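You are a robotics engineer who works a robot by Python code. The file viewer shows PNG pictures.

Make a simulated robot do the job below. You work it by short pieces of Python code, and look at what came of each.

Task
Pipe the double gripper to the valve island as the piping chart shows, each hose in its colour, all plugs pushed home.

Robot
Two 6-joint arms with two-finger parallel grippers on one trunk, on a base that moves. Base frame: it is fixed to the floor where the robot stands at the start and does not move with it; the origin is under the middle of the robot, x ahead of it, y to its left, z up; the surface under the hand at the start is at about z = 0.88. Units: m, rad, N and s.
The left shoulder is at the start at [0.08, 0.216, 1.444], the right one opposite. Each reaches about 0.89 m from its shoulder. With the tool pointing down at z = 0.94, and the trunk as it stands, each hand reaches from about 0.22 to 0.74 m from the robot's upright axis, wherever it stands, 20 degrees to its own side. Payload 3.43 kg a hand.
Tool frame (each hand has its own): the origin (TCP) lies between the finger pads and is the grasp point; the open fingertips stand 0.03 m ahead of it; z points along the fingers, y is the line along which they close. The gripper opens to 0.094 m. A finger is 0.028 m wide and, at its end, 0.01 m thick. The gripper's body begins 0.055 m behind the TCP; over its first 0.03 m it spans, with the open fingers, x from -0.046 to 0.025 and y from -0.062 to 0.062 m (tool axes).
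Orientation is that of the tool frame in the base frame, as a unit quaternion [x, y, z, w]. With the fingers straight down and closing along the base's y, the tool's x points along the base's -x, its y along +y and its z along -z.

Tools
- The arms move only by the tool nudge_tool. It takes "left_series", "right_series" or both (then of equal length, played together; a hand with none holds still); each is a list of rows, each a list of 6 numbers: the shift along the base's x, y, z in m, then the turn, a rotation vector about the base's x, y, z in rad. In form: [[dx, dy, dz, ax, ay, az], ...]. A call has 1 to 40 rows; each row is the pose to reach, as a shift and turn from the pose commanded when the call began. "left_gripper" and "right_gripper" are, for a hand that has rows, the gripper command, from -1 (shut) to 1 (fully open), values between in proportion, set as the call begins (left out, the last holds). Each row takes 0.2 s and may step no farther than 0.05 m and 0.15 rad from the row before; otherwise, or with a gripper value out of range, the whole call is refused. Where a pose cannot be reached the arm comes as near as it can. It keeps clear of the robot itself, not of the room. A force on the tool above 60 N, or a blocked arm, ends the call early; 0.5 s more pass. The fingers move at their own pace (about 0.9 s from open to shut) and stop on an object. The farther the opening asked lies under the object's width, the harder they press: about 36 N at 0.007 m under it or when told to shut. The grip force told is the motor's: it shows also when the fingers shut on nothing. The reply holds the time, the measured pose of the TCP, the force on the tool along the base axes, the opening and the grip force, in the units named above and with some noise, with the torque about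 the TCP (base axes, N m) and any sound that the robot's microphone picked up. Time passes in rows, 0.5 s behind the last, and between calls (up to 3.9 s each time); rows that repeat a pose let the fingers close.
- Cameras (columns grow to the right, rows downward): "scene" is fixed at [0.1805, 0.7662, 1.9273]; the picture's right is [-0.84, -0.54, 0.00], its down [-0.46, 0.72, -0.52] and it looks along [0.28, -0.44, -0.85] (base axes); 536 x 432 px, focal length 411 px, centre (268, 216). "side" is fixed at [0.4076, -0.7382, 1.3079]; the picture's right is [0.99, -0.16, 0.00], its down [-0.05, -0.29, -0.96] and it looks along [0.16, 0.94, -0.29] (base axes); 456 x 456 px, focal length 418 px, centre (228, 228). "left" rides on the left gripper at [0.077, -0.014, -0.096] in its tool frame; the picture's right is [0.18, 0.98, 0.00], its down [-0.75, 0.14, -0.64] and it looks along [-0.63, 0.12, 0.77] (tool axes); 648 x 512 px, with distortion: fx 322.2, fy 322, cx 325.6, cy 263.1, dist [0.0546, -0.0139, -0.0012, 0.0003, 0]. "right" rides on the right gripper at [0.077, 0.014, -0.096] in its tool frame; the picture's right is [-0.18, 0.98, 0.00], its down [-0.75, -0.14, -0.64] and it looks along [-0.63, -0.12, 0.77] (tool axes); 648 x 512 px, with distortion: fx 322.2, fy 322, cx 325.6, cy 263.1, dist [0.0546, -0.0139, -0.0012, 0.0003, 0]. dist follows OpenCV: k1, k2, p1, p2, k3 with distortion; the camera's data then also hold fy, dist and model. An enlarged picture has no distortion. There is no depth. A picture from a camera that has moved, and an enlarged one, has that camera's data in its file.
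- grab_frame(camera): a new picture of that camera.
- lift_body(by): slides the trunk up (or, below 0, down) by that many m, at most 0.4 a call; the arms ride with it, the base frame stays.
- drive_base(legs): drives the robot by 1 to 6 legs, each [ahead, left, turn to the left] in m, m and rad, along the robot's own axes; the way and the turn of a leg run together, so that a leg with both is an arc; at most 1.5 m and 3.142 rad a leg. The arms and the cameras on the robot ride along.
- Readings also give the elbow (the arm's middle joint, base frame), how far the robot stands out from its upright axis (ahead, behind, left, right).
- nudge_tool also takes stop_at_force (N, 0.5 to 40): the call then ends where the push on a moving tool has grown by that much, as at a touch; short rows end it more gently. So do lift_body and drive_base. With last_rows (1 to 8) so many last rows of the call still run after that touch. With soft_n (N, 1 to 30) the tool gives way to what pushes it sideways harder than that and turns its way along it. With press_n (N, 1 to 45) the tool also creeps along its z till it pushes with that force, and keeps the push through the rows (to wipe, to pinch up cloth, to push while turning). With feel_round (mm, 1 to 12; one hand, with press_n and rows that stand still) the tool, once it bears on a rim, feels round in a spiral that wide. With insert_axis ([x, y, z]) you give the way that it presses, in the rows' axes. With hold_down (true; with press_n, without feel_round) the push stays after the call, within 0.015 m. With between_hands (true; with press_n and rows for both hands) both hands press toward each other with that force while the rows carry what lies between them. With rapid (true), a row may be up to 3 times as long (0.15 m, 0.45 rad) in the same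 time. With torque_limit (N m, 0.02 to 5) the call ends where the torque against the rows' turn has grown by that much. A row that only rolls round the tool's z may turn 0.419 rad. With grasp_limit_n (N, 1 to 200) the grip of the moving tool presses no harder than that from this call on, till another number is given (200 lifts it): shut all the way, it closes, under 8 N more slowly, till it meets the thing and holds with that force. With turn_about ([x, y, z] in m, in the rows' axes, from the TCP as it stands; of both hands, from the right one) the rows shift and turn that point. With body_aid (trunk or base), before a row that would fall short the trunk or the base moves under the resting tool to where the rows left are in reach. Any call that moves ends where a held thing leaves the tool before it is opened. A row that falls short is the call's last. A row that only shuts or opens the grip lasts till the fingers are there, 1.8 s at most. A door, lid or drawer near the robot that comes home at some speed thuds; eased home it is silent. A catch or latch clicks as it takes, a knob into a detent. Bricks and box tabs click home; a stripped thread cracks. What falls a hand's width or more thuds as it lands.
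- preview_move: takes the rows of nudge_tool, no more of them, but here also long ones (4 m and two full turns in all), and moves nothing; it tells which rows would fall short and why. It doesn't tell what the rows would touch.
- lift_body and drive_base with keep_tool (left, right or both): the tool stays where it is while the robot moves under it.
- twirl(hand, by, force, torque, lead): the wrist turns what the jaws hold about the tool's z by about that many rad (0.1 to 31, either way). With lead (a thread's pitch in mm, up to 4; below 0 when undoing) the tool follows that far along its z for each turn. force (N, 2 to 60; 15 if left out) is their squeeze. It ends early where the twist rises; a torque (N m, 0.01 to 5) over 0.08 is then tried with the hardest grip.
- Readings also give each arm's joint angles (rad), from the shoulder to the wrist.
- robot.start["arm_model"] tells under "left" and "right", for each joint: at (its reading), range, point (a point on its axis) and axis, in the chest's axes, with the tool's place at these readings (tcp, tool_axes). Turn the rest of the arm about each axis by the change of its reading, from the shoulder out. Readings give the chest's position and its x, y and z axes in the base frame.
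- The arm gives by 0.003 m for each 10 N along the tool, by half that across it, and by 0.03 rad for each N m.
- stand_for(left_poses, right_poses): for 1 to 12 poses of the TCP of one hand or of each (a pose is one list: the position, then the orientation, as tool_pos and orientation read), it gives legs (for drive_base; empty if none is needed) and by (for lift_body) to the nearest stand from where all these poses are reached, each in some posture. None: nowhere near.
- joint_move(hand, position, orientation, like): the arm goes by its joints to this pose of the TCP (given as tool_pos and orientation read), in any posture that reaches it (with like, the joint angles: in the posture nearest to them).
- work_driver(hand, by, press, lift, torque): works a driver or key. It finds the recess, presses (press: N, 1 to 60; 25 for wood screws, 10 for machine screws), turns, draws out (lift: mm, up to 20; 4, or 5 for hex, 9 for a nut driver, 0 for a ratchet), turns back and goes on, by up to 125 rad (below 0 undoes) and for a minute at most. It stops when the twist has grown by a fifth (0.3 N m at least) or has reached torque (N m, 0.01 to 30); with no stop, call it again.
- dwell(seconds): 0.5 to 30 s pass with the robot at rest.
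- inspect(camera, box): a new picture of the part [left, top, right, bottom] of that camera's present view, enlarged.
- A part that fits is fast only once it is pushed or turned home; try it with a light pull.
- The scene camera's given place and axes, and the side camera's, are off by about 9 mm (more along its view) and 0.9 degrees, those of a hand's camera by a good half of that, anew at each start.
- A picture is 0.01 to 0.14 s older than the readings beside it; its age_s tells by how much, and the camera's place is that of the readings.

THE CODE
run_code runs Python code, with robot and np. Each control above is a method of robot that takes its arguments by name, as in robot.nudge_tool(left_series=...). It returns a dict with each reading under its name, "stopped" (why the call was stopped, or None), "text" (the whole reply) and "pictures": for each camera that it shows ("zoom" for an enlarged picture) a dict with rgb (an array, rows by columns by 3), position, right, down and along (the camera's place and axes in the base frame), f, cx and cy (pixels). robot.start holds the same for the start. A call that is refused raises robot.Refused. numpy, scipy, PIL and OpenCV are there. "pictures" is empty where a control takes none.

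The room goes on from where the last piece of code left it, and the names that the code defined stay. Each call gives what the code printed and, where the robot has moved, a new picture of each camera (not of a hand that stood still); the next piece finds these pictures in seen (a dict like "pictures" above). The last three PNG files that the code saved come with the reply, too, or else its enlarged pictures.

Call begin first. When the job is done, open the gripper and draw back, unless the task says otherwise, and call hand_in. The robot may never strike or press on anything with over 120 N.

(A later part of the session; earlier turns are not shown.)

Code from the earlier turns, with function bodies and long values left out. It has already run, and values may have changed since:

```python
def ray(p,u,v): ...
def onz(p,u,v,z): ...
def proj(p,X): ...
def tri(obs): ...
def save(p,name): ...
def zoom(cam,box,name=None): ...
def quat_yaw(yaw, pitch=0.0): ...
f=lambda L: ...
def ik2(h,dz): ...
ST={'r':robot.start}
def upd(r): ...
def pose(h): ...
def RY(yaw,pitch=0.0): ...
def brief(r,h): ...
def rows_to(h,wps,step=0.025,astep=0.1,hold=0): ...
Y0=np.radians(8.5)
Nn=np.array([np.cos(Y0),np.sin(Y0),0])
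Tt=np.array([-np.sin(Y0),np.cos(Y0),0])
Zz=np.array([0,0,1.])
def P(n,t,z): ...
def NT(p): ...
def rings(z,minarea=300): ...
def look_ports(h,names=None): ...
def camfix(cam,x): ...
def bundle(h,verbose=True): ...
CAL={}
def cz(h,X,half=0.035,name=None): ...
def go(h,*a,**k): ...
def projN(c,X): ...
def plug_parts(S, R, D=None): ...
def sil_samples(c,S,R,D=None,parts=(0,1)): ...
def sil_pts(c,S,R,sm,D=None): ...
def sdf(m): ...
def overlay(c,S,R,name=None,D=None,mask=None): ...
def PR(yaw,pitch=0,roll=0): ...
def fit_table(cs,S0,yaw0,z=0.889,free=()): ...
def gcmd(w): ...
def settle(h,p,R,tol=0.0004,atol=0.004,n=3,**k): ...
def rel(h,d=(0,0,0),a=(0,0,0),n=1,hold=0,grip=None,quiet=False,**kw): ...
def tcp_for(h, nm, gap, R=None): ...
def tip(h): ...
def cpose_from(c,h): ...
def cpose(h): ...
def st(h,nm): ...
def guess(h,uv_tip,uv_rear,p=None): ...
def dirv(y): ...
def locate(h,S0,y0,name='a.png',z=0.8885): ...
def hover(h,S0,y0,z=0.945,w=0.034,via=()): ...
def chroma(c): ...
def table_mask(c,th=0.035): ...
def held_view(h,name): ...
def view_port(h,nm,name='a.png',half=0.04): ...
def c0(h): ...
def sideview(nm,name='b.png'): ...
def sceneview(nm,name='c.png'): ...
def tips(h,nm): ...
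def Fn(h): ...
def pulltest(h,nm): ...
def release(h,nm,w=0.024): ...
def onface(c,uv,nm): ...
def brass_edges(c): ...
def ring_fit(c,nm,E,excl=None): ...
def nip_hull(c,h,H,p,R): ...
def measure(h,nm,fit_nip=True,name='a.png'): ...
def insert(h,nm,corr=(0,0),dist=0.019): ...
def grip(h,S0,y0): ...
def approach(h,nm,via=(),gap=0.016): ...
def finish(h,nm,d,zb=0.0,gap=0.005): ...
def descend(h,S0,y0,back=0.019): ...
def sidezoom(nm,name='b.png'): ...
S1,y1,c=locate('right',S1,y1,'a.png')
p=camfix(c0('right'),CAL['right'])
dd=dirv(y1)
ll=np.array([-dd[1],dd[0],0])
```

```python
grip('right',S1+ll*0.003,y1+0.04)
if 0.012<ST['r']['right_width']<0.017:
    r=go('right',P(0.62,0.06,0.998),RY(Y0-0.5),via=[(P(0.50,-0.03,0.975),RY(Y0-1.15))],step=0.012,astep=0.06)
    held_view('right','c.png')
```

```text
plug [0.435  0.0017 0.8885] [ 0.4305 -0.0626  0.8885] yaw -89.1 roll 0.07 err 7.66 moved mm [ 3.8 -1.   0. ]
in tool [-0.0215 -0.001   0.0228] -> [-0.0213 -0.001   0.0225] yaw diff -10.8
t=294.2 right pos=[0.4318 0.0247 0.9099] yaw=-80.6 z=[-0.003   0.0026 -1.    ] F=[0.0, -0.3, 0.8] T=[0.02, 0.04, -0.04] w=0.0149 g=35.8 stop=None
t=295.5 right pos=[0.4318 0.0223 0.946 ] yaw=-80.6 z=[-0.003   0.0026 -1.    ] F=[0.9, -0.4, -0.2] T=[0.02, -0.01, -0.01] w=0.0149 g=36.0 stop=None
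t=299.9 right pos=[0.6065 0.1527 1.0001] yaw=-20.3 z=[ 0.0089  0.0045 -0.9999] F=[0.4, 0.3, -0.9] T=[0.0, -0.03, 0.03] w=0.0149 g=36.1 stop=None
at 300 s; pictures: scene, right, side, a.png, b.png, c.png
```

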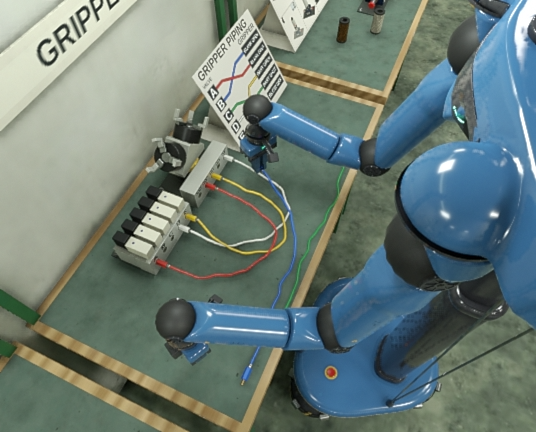

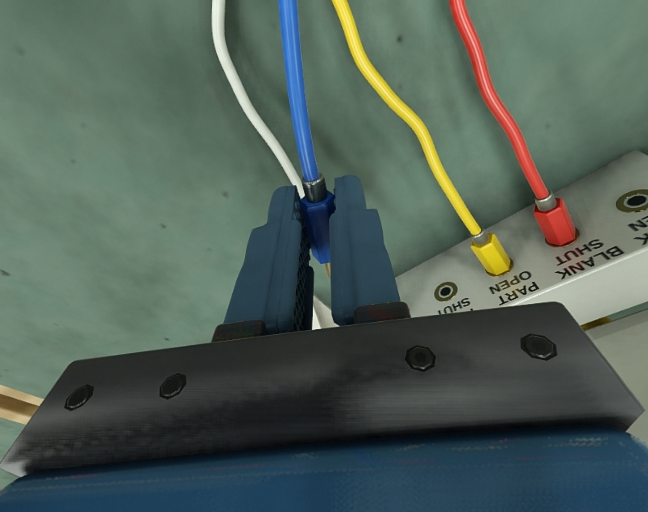

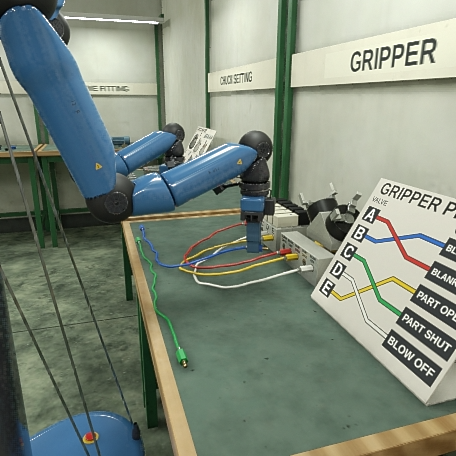

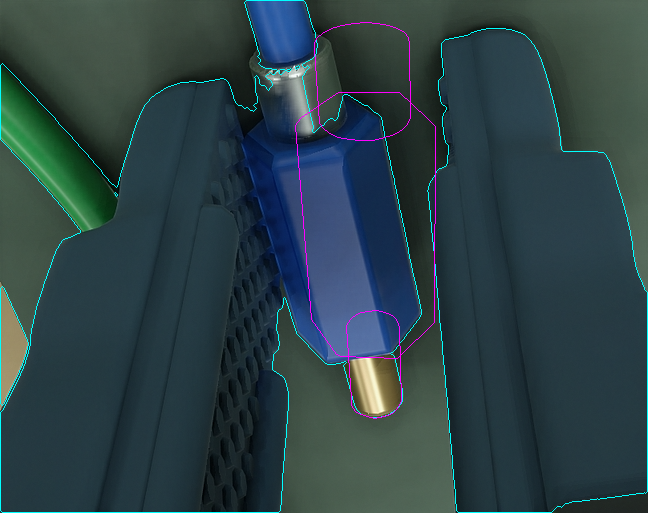

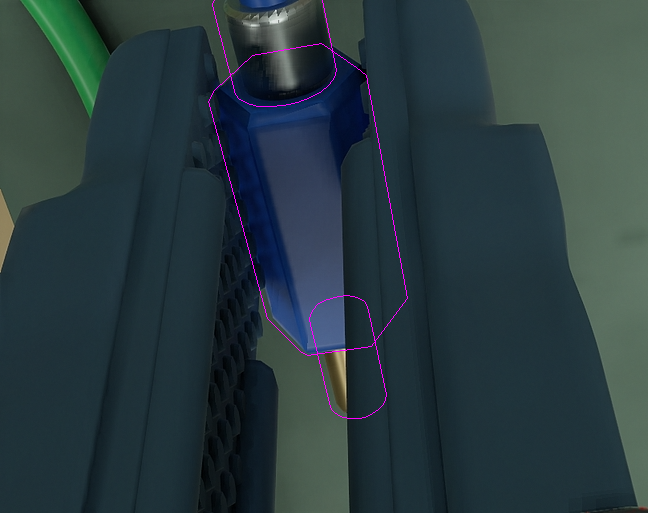

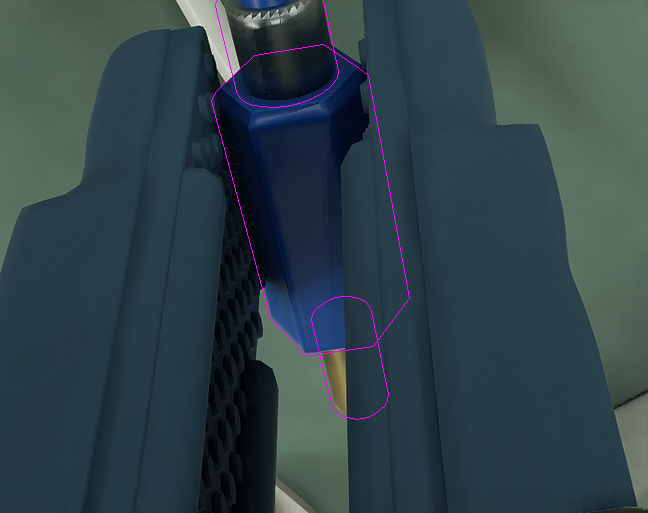

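```python
d=approach('right','BO',via=[(tcp_for('right','BO',0.028)+Zz*0.05,RY(Y0))])
sidezoom('BO','c.png');
```

```text
t=304.1 right pos=[0.6652 0.2906 0.9414] yaw=8.5 z=[-0.0055 -0.0064 -1.    ] F=[0.0, -0.9, -0.1] T=[0.01, 0.0, 0.01] w=0.0149 g=36.5 stop=None
t=305.0 right pos=[0.6735 0.2925 0.9448] yaw=8.5 z=[ 0.0001 -0.002  -1.    ] F=[0.5, 0.7, -1.0] T=[0.0, 0.0, -0.03] w=0.0149 g=36.0 stop=None
   tip-port mm [-17.1   0.2   0.5] by cam [-15.6  -1.5   0.8] rot [-0.002 -0.002  0.001] F ntz [ 0.6  0.6 -1. ]
   nipple shift [0.4 0.8] n 46 err 0.25 HELD [-0.0209  0.001   0.0225]
   ring shift [-0.6  1.1] n 84 tip-port [-16.1  -0.2  -0.3]
px per mm: n [ 2.01 -0.23] t [-0.93 -0.71] z [ 0.08 -2.07]
at 305 s; pictures: scene, right, side, a.png, b.png, c.png
```

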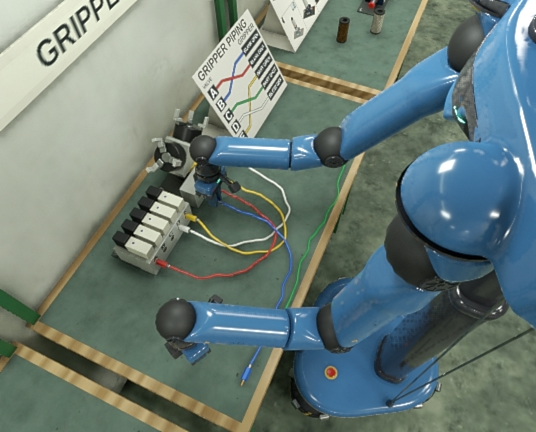

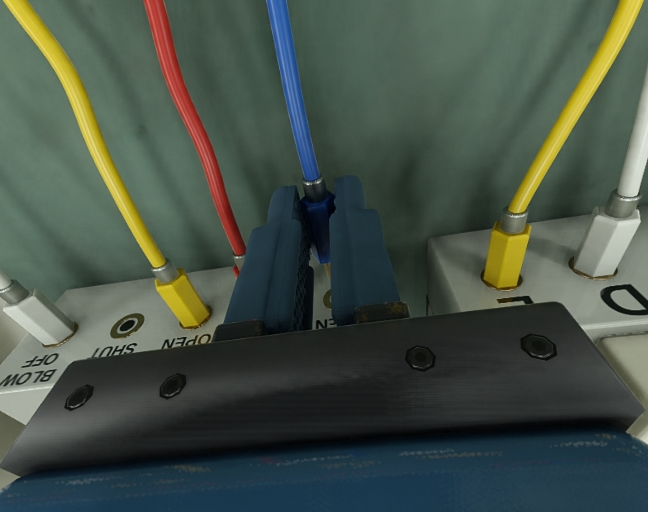

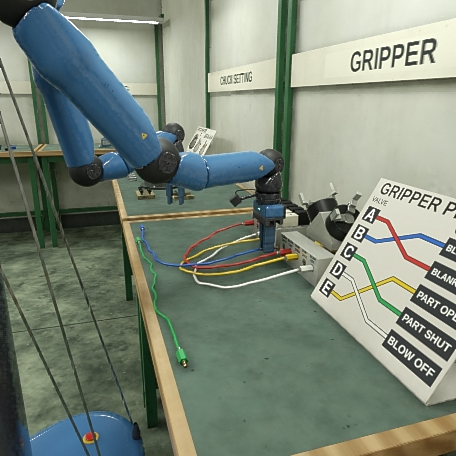

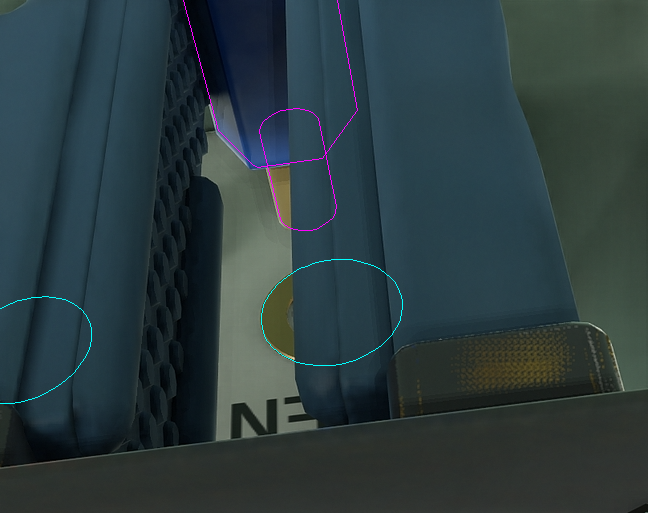

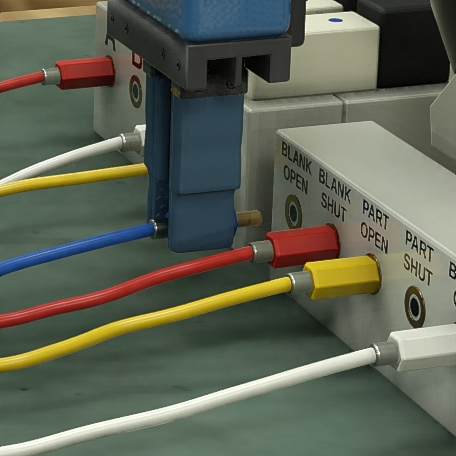

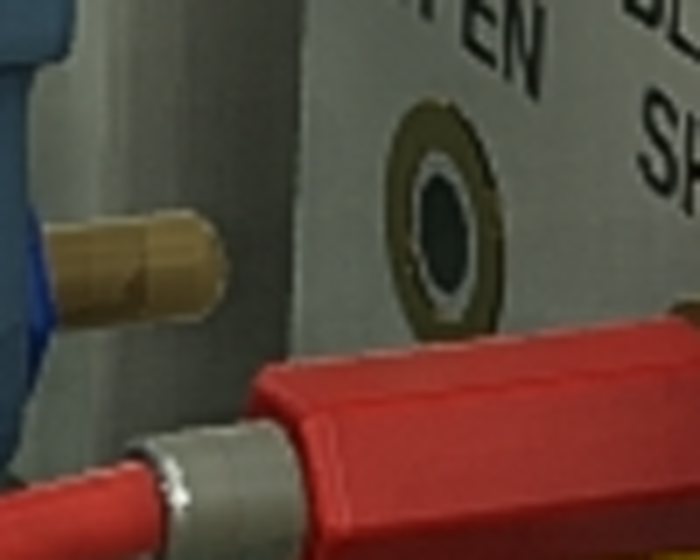

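```python
def finish2(h,nm,d,dz):
    rel(h,Nn*(-d[0]-0.005)-Tt*d[1]+Zz*dz,n=3,hold=1,quiet=True)
    d=measure(h,nm,fit_nip=False,name='b.png'); sidezoom(nm,'c.png')
    if abs(d[1])>0.002: print('not aligned'); return False
    ok=insert(h,nm,corr=(-d[1]*0.6,0),dist=0.0195); print('snap',ok)
    if ok and pulltest(h,nm): release(h,nm); return True
    return False
finish2('right','BO',d,0.0002)
```

```text
ring shift [-0.4  0.7] n 102 tip-port [-5.6  0.8  0. ]
px per mm: n [ 2.01 -0.23] t [-0.93 -0.71] z [ 0.08 -2.07]
   tip-port mm [ 8.7 -0.   2.1] by cam [8.  1.1 1.9] rot [-0.001  0.002 -0.001] F ntz [-1.8 -0.3  0.2]
t=311.5 right pos=[0.7041 0.2971 0.9459] yaw=8.4 z=[-0.0161  0.0008 -0.9999] F=[-20.5, -3.6, 1.6] T=[-0.01, 0.29, -0.04] w=0.0149 g=36.1 stop=None
   ! heard: snap
   tip-port mm [13.   1.1  1.1] by cam [14.5  1.   0.6] rot [-0.001  0.014 -0.002] F ntz [-20.8  -0.5   1.6]
snap True
   tip-port mm [12.8  0.2  0.6] by cam [13.7 -0.3  1.7] rot [ 0.005 -0.007 -0.   ] F ntz [ 6.1  1.1 -2.7]
   tip-port mm [12.9  0.4  0.6] by cam [13.4 -0.2  1.4] rot [ 0.002 -0.006 -0.003] F ntz [ 3.1 -0.1 -2.7]
pull 6.1 moved 0.5 ok True
t=316.7 right pos=[0.6967 0.2956 0.9861] yaw=8.5 z=[ 0.0057  0.0044 -1.    ] F=[-0.7, -0.4, 0.0] T=[0.03, 0.01, -0.01] w=0.0239 g=0.1 stop=None
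at 317 s; pictures: scene, right, side, b.png, c.png, a.png
```

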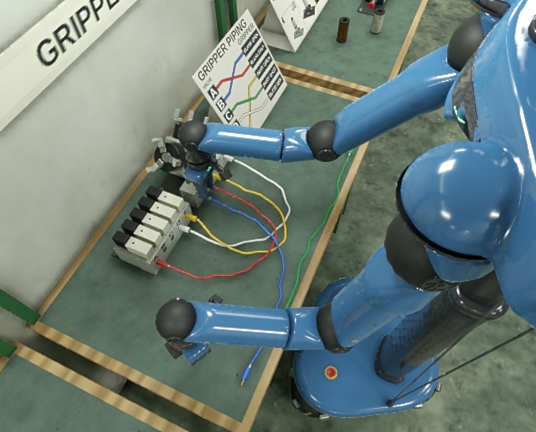

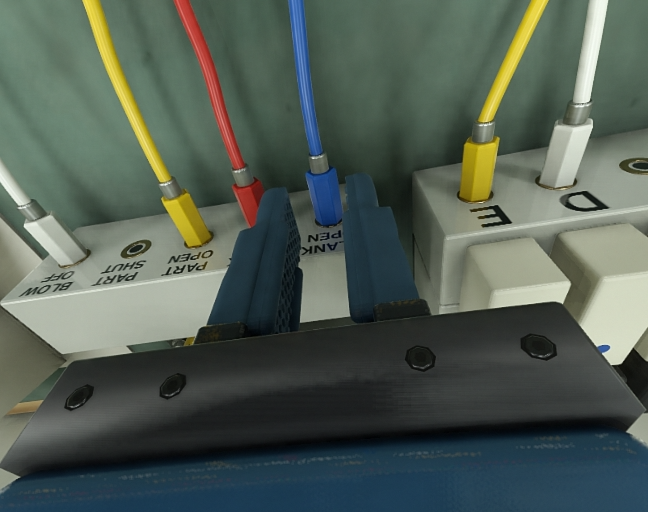

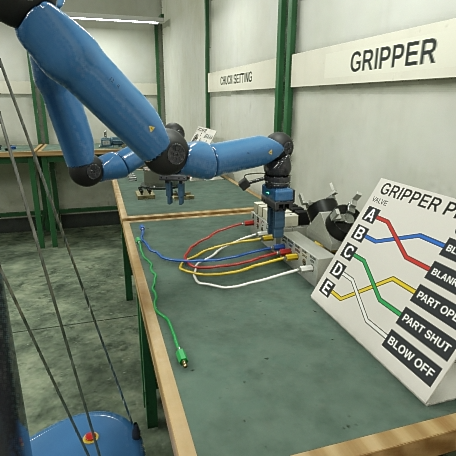

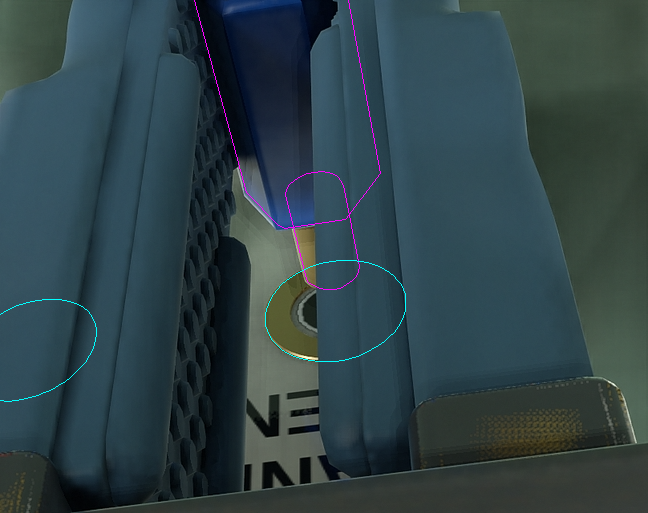

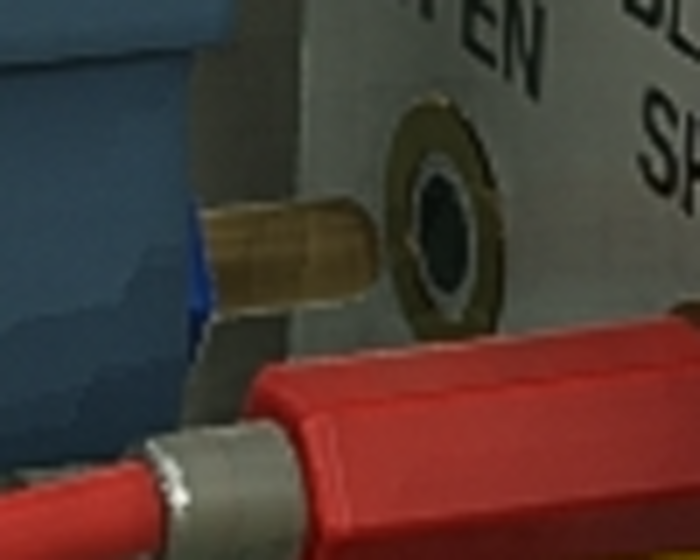

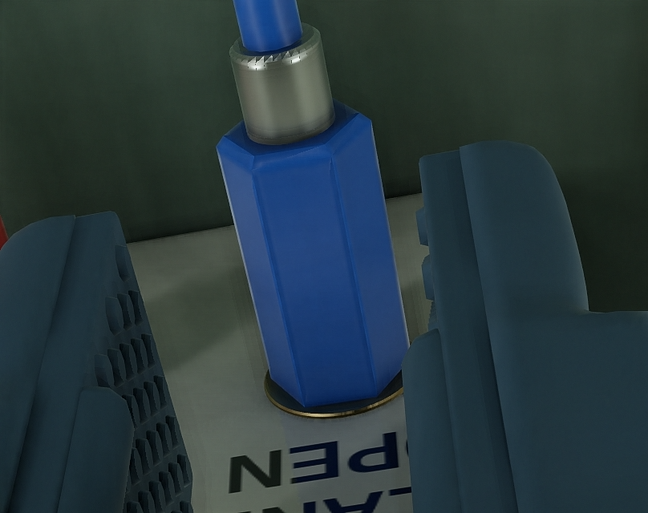

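```python
r=go('right',P(0.41,-0.18,0.955),RY(Y0-1.4),via=[(P(0.68,0.15,0.995),RY(Y0)),(P(0.56,-0.03,0.98),RY(Y0-0.8))],grip=gcmd(0.032))
S1,y1=guess('left',(522,133),(532,49)); print(S1,np.degrees(y1))
hover('left',S1,y1,w=0.032)
S1,y1,c=locate('left',S1,y1,'a.png')
```

```text
t=321.4 right pos=[ 0.4304 -0.1171  0.9563] yaw=-71.4 z=[-0.0014  0.0084 -1.    ] F=[-0.3, -0.4, -0.1] T=[-0.03, -0.02, -0.01] w=0.0318 g=0.2 stop=None
[0.3277 0.6654 0.8885] 97.66287263560125
t=323.2 left pos=[0.3308 0.6477 0.9452] yaw=97.5 z=[ 0.0002 -0.0028 -1.    ] F=[0.3, 0.0, 0.8] T=[0.02, -0.02, 0.0] w=0.0317 g=0.0 stop=None
plug [0.3286 0.6643 0.8885] [0.4232 0.6084 0.8885] yaw 98.7 roll 0.05 err 1.88 moved mm [ 0.8 -1.1  0. ]
at 323 s; pictures: scene, right, left, side, a.png
```

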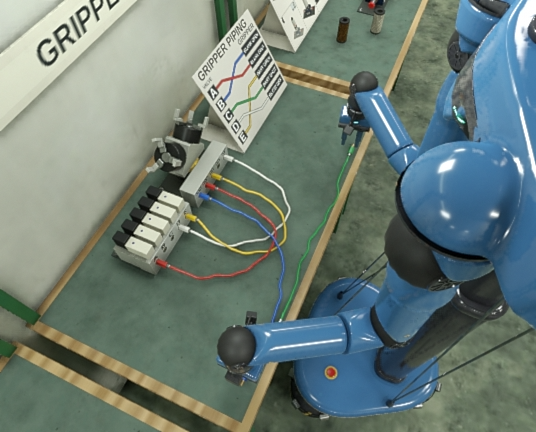

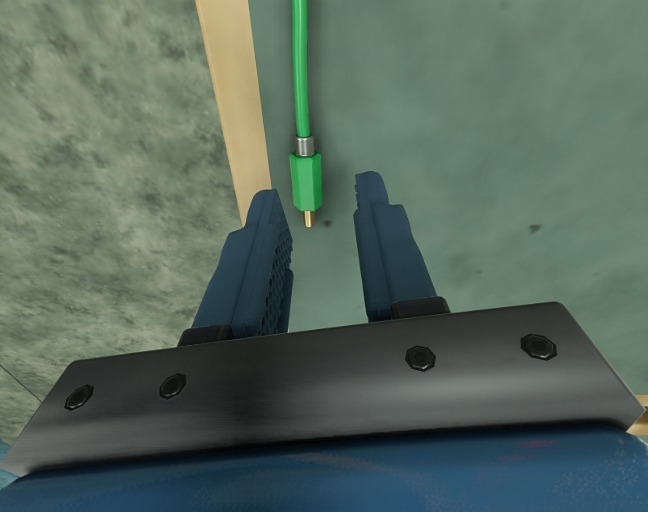

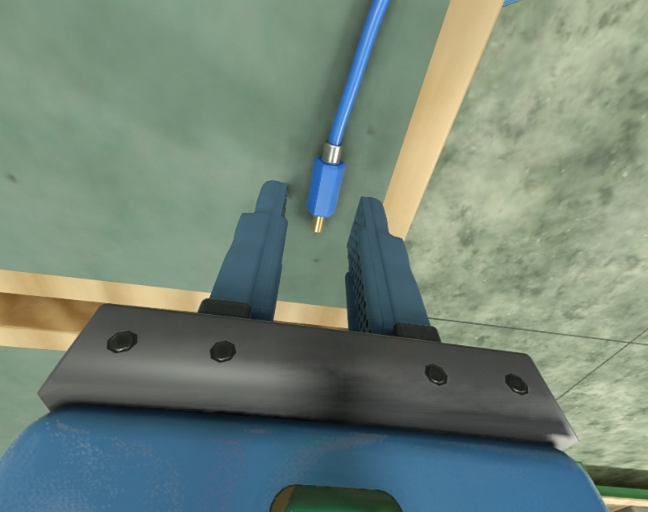

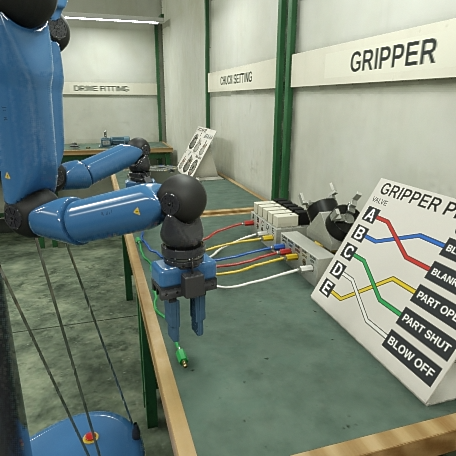

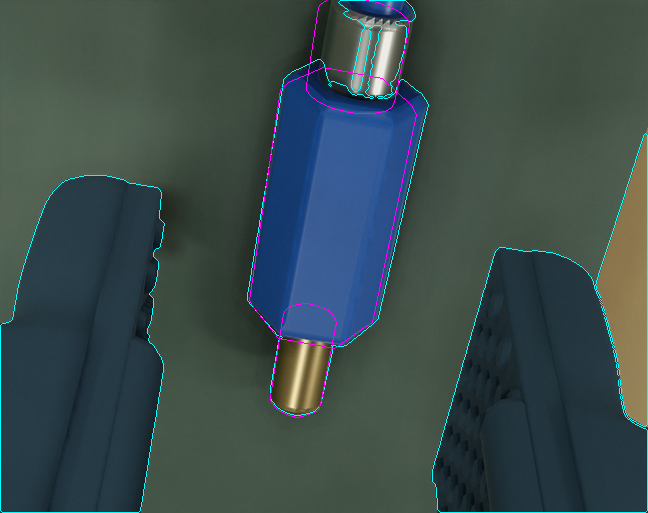

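```python
descend('left',S1,y1); grip('left',S1,y1)
if 0.012<ST['r']['left_width']<0.017:
    go('left',P(0.65,0.48,0.997),RY(Y0+0.55),via=[(P(0.53,0.575,0.975),RY(Y0+1.2))],step=0.012,astep=0.06)
    held_view('left','c.png')
```

```text
t=326.7 left pos=[0.3335 0.6454 0.9095] yaw=98.9 z=[-0.0013 -0.0015 -1.    ] F=[0.1, 0.2, 0.1] T=[0.0, 0.0, -0.01] w=0.0316 g=0.1 stop=stopped in row 10 (left hand): the force on the tool changed by as much as was asked; the commanded pose now lies on the row's line, as far along as the tool got
t=327.1 left pos=[0.3331 0.6456 0.9099] yaw=98.9 z=[-0.0013 -0.0015 -1.    ] F=[0.2, 0.3, -1.2] T=[0.0, -0.04, -0.02] w=0.0317 g=0.1 stop=None
plug [0.3284 0.664  0.8885] [0.4229 0.6082 0.8885] yaw 98.7 roll 0.11 err 2.01 moved mm [-0.2 -0.3  0. ]
in tool [-0.0191  0.0028  0.0226] -> [-0.019   0.0028  0.0225] yaw diff -0.1
t=328.7 left pos=[0.3332 0.6456 0.9097] yaw=98.9 z=[-0.0013 -0.0015 -1.    ] F=[0.0, 0.4, -0.3] T=[0.01, -0.02, -0.01] w=0.0148 g=35.7 stop=None
t=329.9 left pos=[0.3327 0.6436 0.9484] yaw=98.9 z=[-0.0013 -0.0015 -1.    ] F=[0.3, -0.7, -0.1] T=[0.01, 0.0, 0.03] w=0.0148 g=35.7 stop=None
t=334.9 left pos=[0.5707 0.572  0.9945] yaw=40.1 z=[ 0.0019  0.0007 -1.    ] F=[1.2, -0.2, 0.1] T=[-0.01, 0.02, -0.02] w=0.0148 g=35.9 stop=None
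at 335 s; pictures: scene, left, side, a.png, b.png, c.png
```

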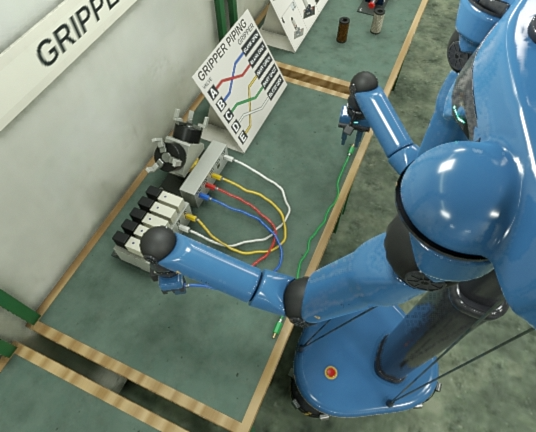

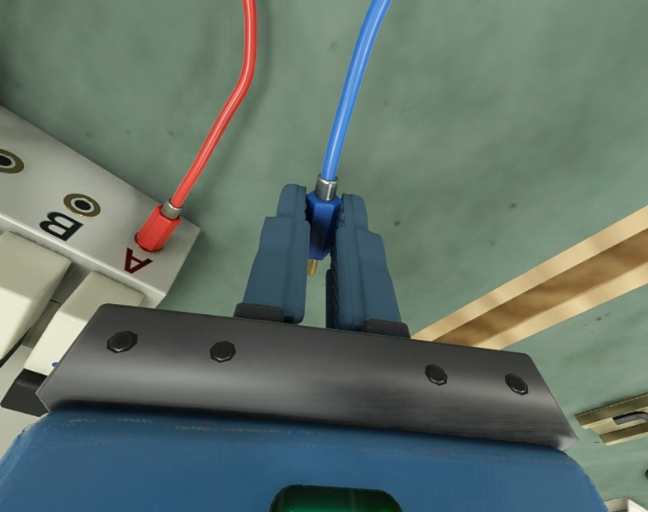

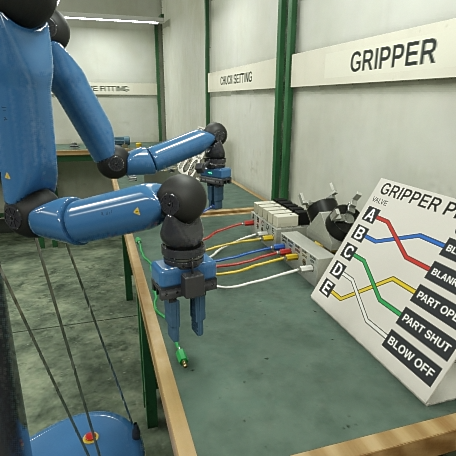

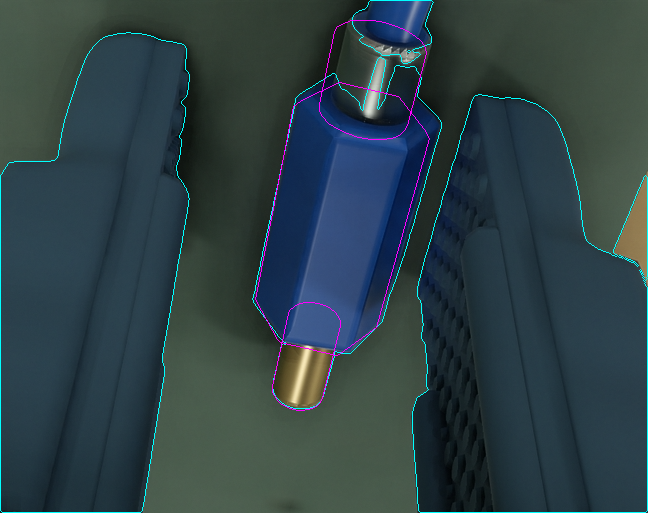

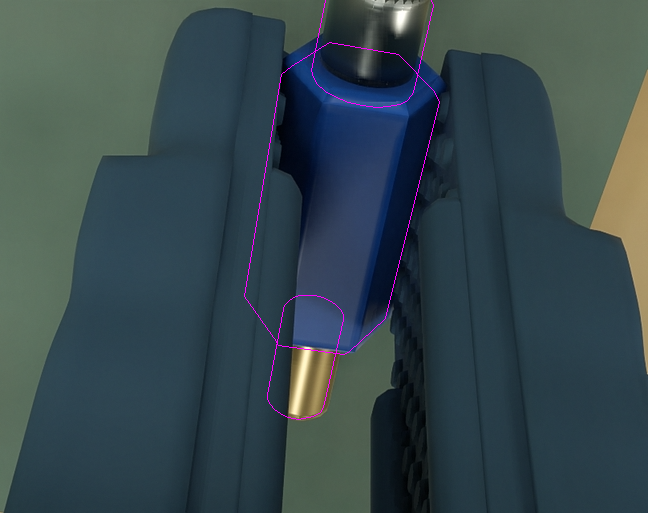

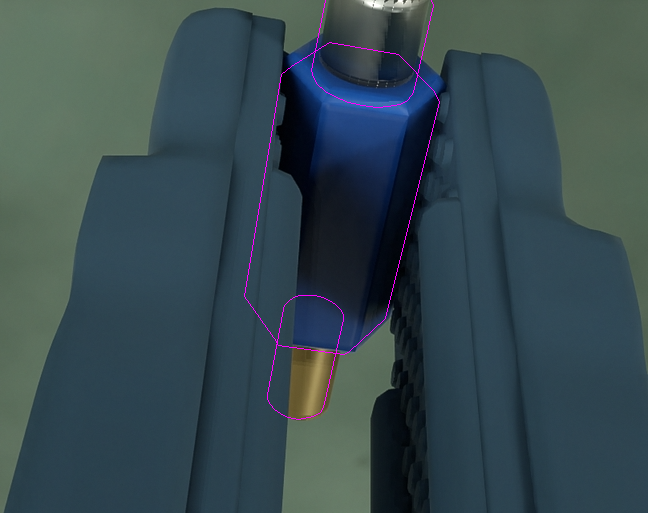

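```python
d=approach('left','B',via=[(tcp_for('left','B',0.026)+Zz*0.048,RY(Y0))])
sidezoom('B','c.png');
```

```text
t=338.3 left pos=[0.64   0.4889 0.9467] yaw=8.6 z=[-0.0021  0.0018 -1.    ] F=[0.7, -0.8, -0.6] T=[-0.01, -0.04, 0.01] w=0.0148 g=35.6 stop=None
t=339.1 left pos=[0.6485 0.4904 0.9468] yaw=8.1 z=[ 0.0024 -0.0058 -1.    ] F=[-1.4, -0.3, -0.2] T=[-0.02, 0.0, 0.02] w=0.0148 g=35.7 stop=None
   tip-port mm [-16.   -0.8   0.9] by cam [-15.9   0.5  -0.4] rot [-0.007 -0.001 -0.007] F ntz [-1.4 -0.1 -0.2]
   nipple shift [-0.1  0.3] n 75 err 0.26 HELD [-0.0191 -0.0007  0.0225]
   ring shift [0.1 0.5] n 203 tip-port [-15.8   0.8  -0.9]
px per mm: n [ 1.77 -0.17] t [-0.69 -0.52] z [ 0.04 -1.81]
at 339 s; pictures: scene, left, side, a.png, b.png, c.png
```

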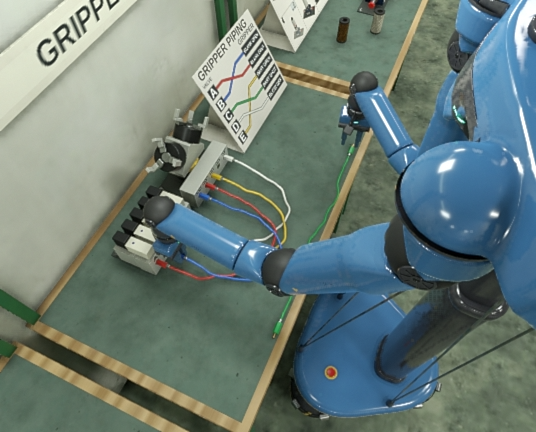

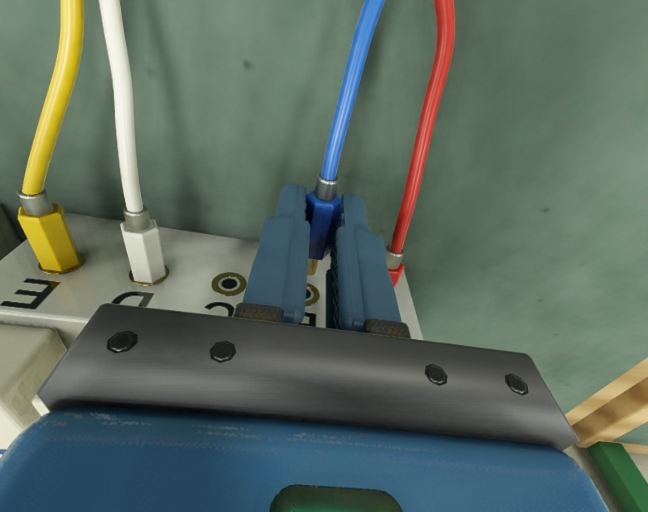

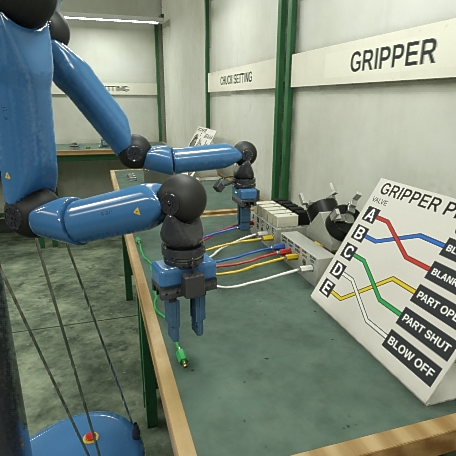

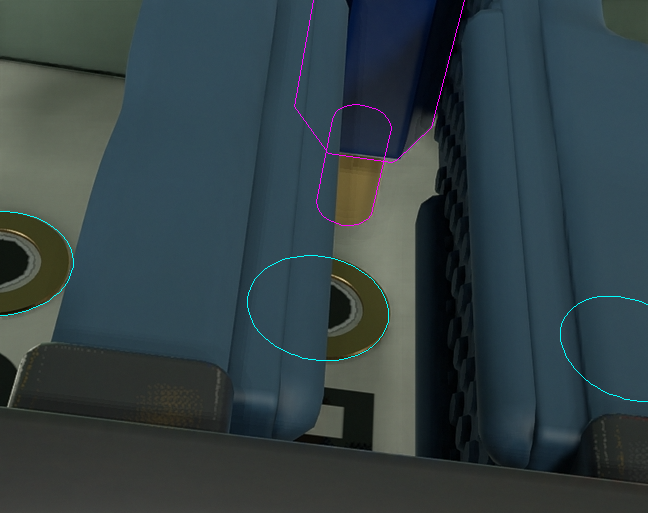

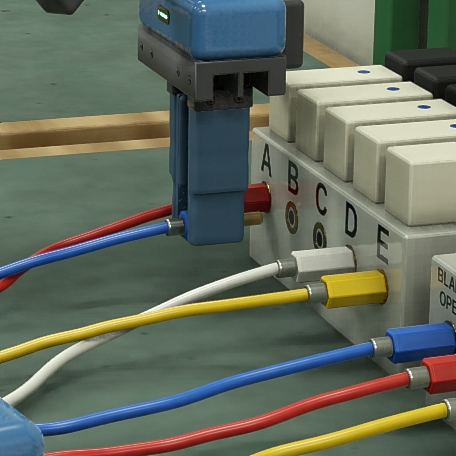

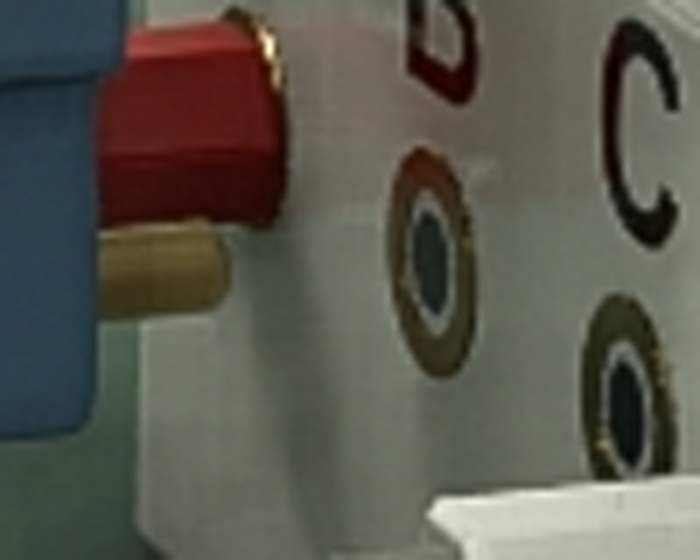

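```python
finish2('left','B',d,-0.0006)
```

```text
ring shift [-0.1  1.9] n 173 tip-port [-5.   1.4 -0.7]
px per mm: n [ 1.77 -0.17] t [-0.69 -0.52] z [ 0.04 -1.81]
   tip-port mm [11.2 -0.7 -2.1] by cam [10.  -1.5 -1.8] rot [-0.     0.007 -0.006] F ntz [-1.6  2.   0.4]
t=346.0 left pos=[0.6803 0.495  0.9442] yaw=8.3 z=[-0.0138 -0.003  -0.9999] F=[-19.3, -1.1, 2.3] T=[-0.03, 0.42, 0.01] w=0.0148 g=36.3 stop=None
   ! heard: snap
   tip-port mm [15.8 -0.5 -2.3] by cam [15.6 -0.6 -1.7] rot [-0.003  0.015 -0.005] F ntz [-19.3   1.8   2.3]
snap True
   tip-port mm [14.9  0.4 -0.8] by cam [15.9 -0.7 -0.6] rot [-0.002 -0.01  -0.004] F ntz [ 7.8  2.4 -5.1]
   tip-port mm [14.9  0.4 -0.9] by cam [15.6 -1.5 -0.4] rot [-0.002 -0.007 -0.003] F ntz [ 0.4  2.4 -2. ]
pull 7.8 moved 0.3 ok True
t=351.3 left pos=[0.6735 0.4943 0.9859] yaw=8.3 z=[ 0.008   0.0006 -1.    ] F=[-0.2, -0.3, -0.1] T=[0.0, 0.0, 0.01] w=0.0237 g=0.1 stop=None
at 351 s; pictures: scene, left, side, b.png, c.png, a.png
```

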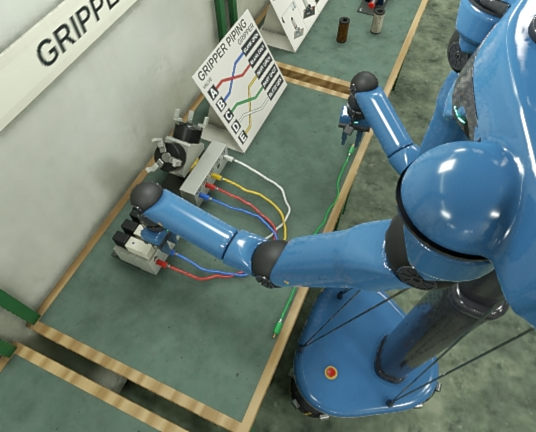

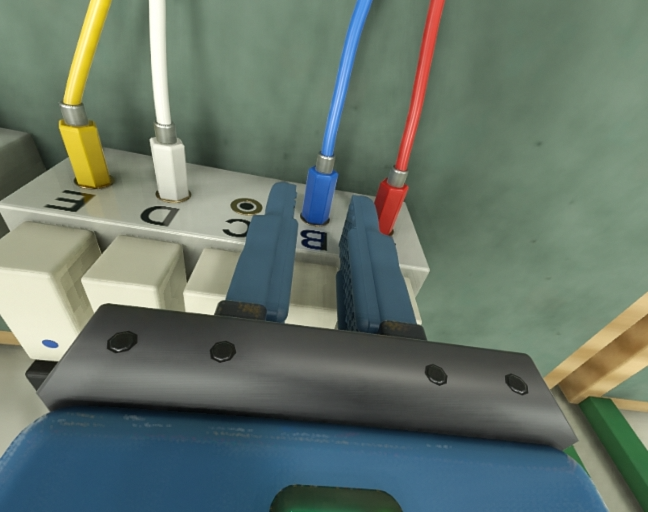

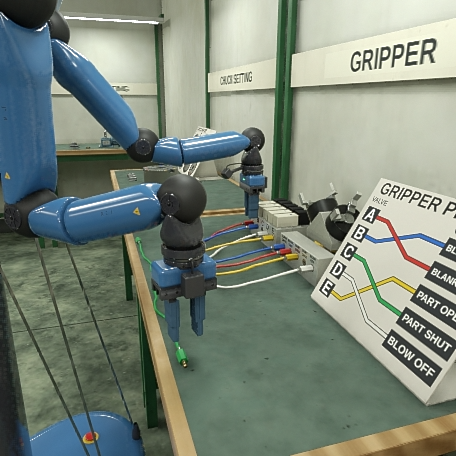

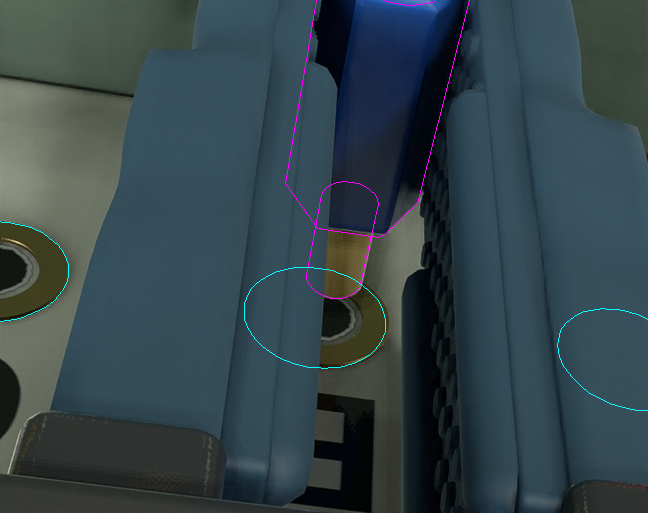

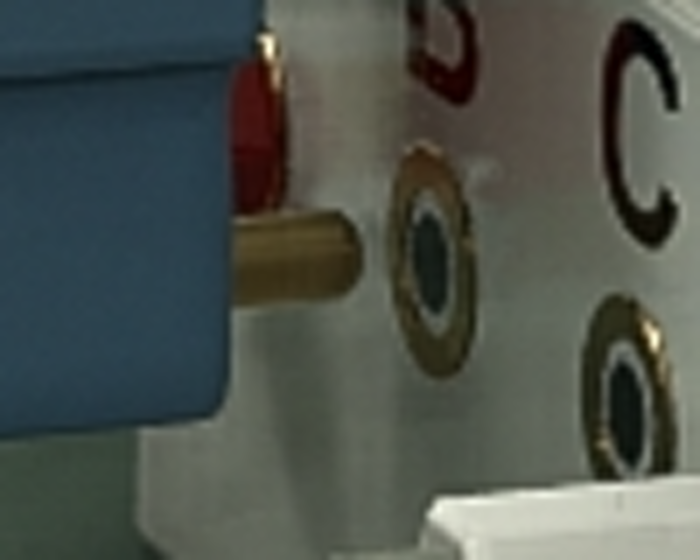

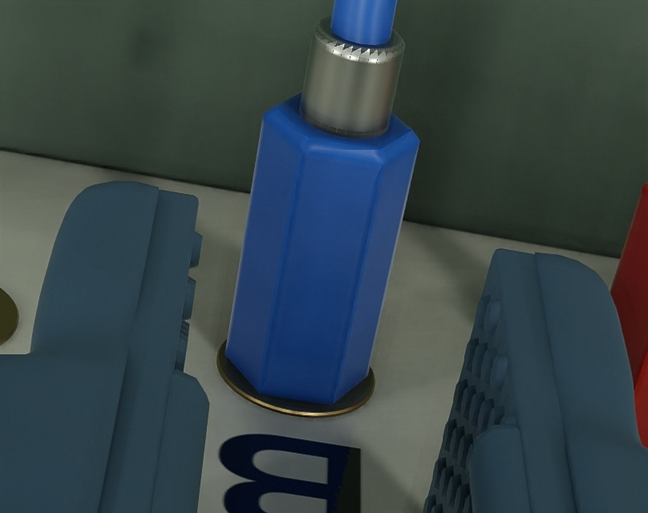

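```python
r=go('left',P(0.50,0.52,0.98),RY(Y0+1.2),via=[(P(0.69,0.41,0.995),RY(Y0))],grip=gcmd(0.030))
S1,y1=guess('right',(309,227),(306,154))
hover('right',S1,y1,w=0.03)
S1,y1,c=locate('right',S1,y1,'a.png')
```

```text
t=354.8 left pos=[0.4194 0.5857 0.9785] yaw=77.3 z=[ 0.0019 -0.0087 -1.    ] F=[-0.7, -0.6, -0.6] T=[-0.01, -0.01, 0.0] w=0.0296 g=0.1 stop=None
t=356.2 right pos=[ 0.4248 -0.1221  0.9456] yaw=-81.6 z=[ 0.0028  0.0002 -1.    ] F=[0.2, 0.0, 0.6] T=[0.01, 0.0, -0.01] w=0.0299 g=0.0 stop=None
plug [ 0.4272 -0.1387  0.8885] [ 0.402  -0.2003  0.8885] yaw -81.3 roll -0.11 err 2.28 moved mm [0.5 1.  0. ]
at 356 s; pictures: scene, right, left, side, a.png
```

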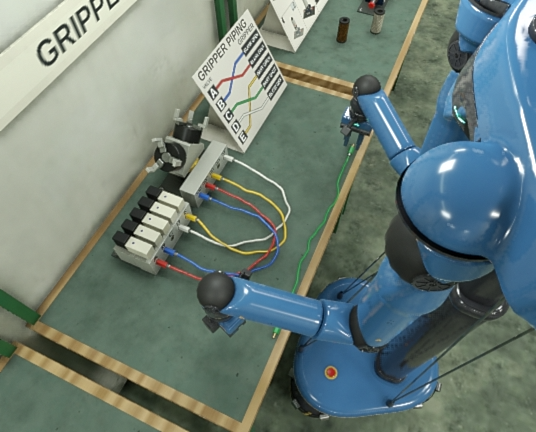

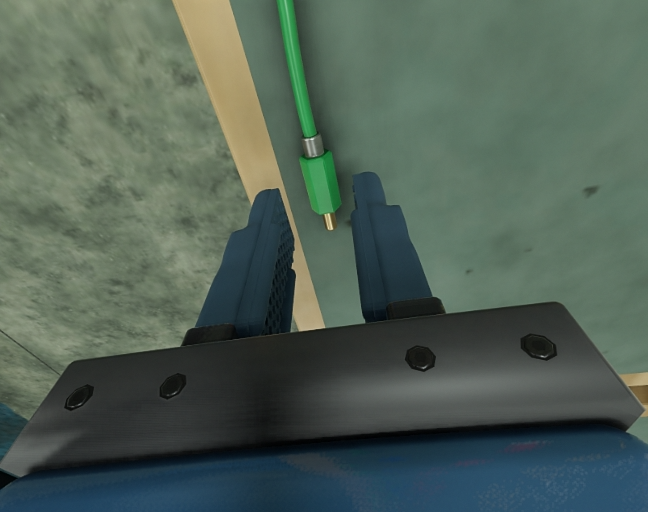

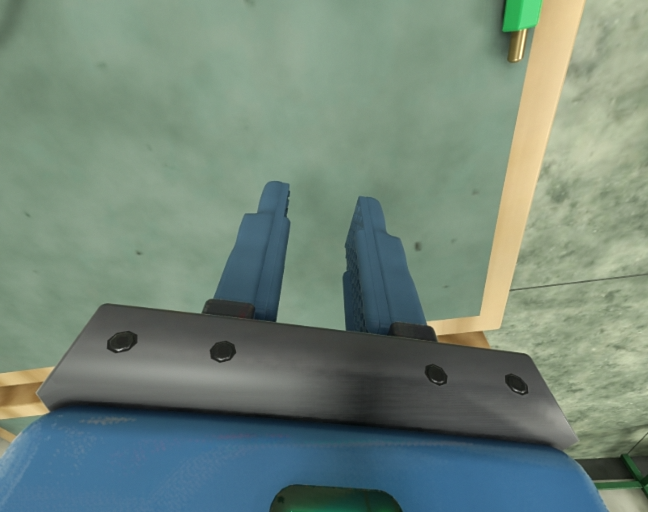

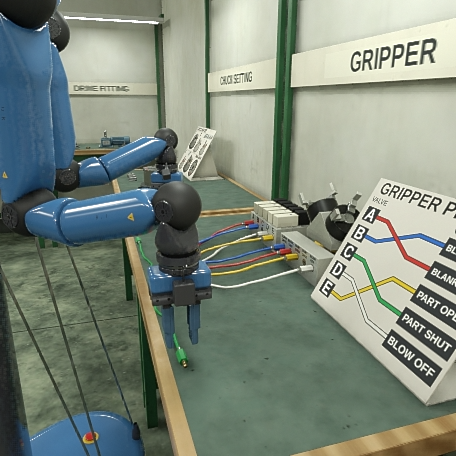

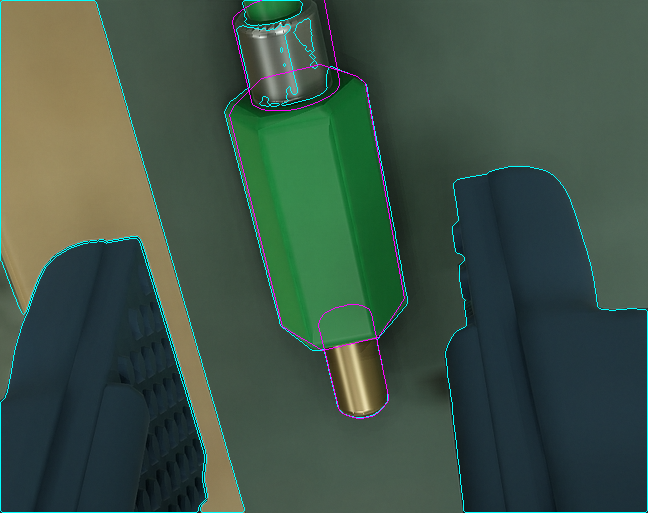

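```python
descend('right',S1,y1); grip('right',S1,y1)
if 0.012<ST['r']['right_width']<0.017:
    r=go('right',P(0.61,-0.13,0.975),RY(Y0-0.85),via=[(P(0.50,-0.175,0.96),RY(Y0-1.25))],step=0.012,astep=0.06)
    held_view('right','c.png')
```

```text
t=359.6 right pos=[ 0.4234 -0.1204  0.9097] yaw=-81.6 z=[ 0.0015 -0.0013 -1.    ] F=[-1.7, 0.8, 1.2] T=[-0.01, 0.02, 0.0] w=0.0299 g=0.3 stop=stopped in row 10 (right hand): the force on the tool changed by as much as was asked; the commanded pose now lies on the row's line, as far along as the tool got
t=360.1 right pos=[ 0.4238 -0.1197  0.9109] yaw=-81.6 z=[ 0.0028  0.0002 -1.    ] F=[0.4, 0.4, -0.9] T=[0.0, 0.02, 0.03] w=0.0299 g=0.0 stop=None
plug [ 0.4269 -0.1377  0.8885] [ 0.4018 -0.1992  0.8885] yaw -81.1 roll -0.12 err 1.13 moved mm [-0.4  1.   0. ]
in tool [-0.0184  0.0009  0.0228] -> [-0.0181  0.0009  0.0225] yaw diff 0.3
t=361.7 right pos=[ 0.4236 -0.1193  0.9108] yaw=-81.2 z=[ 0.0011  0.0043 -1.    ] F=[-0.1, -0.1, -0.3] T=[0.02, 0.03, -0.01] w=0.0148 g=36.4 stop=None
t=363.1 right pos=[ 0.4236 -0.1179  0.9468] yaw=-81.2 z=[-0.0002  0.0028 -1.    ] F=[0.1, 0.0, -0.6] T=[0.02, 0.01, 0.0] w=0.0148 g=36.6 stop=None
t=367.3 right pos=[ 0.6237 -0.0394  0.974 ] yaw=-40.4 z=[-0.0026 -0.0012 -1.    ] F=[-1.0, -0.3, -0.3] T=[-0.02, 0.03, 0.01] w=0.0148 g=36.0 stop=None
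at 367 s; pictures: scene, right, side, a.png, b.png, c.png
```

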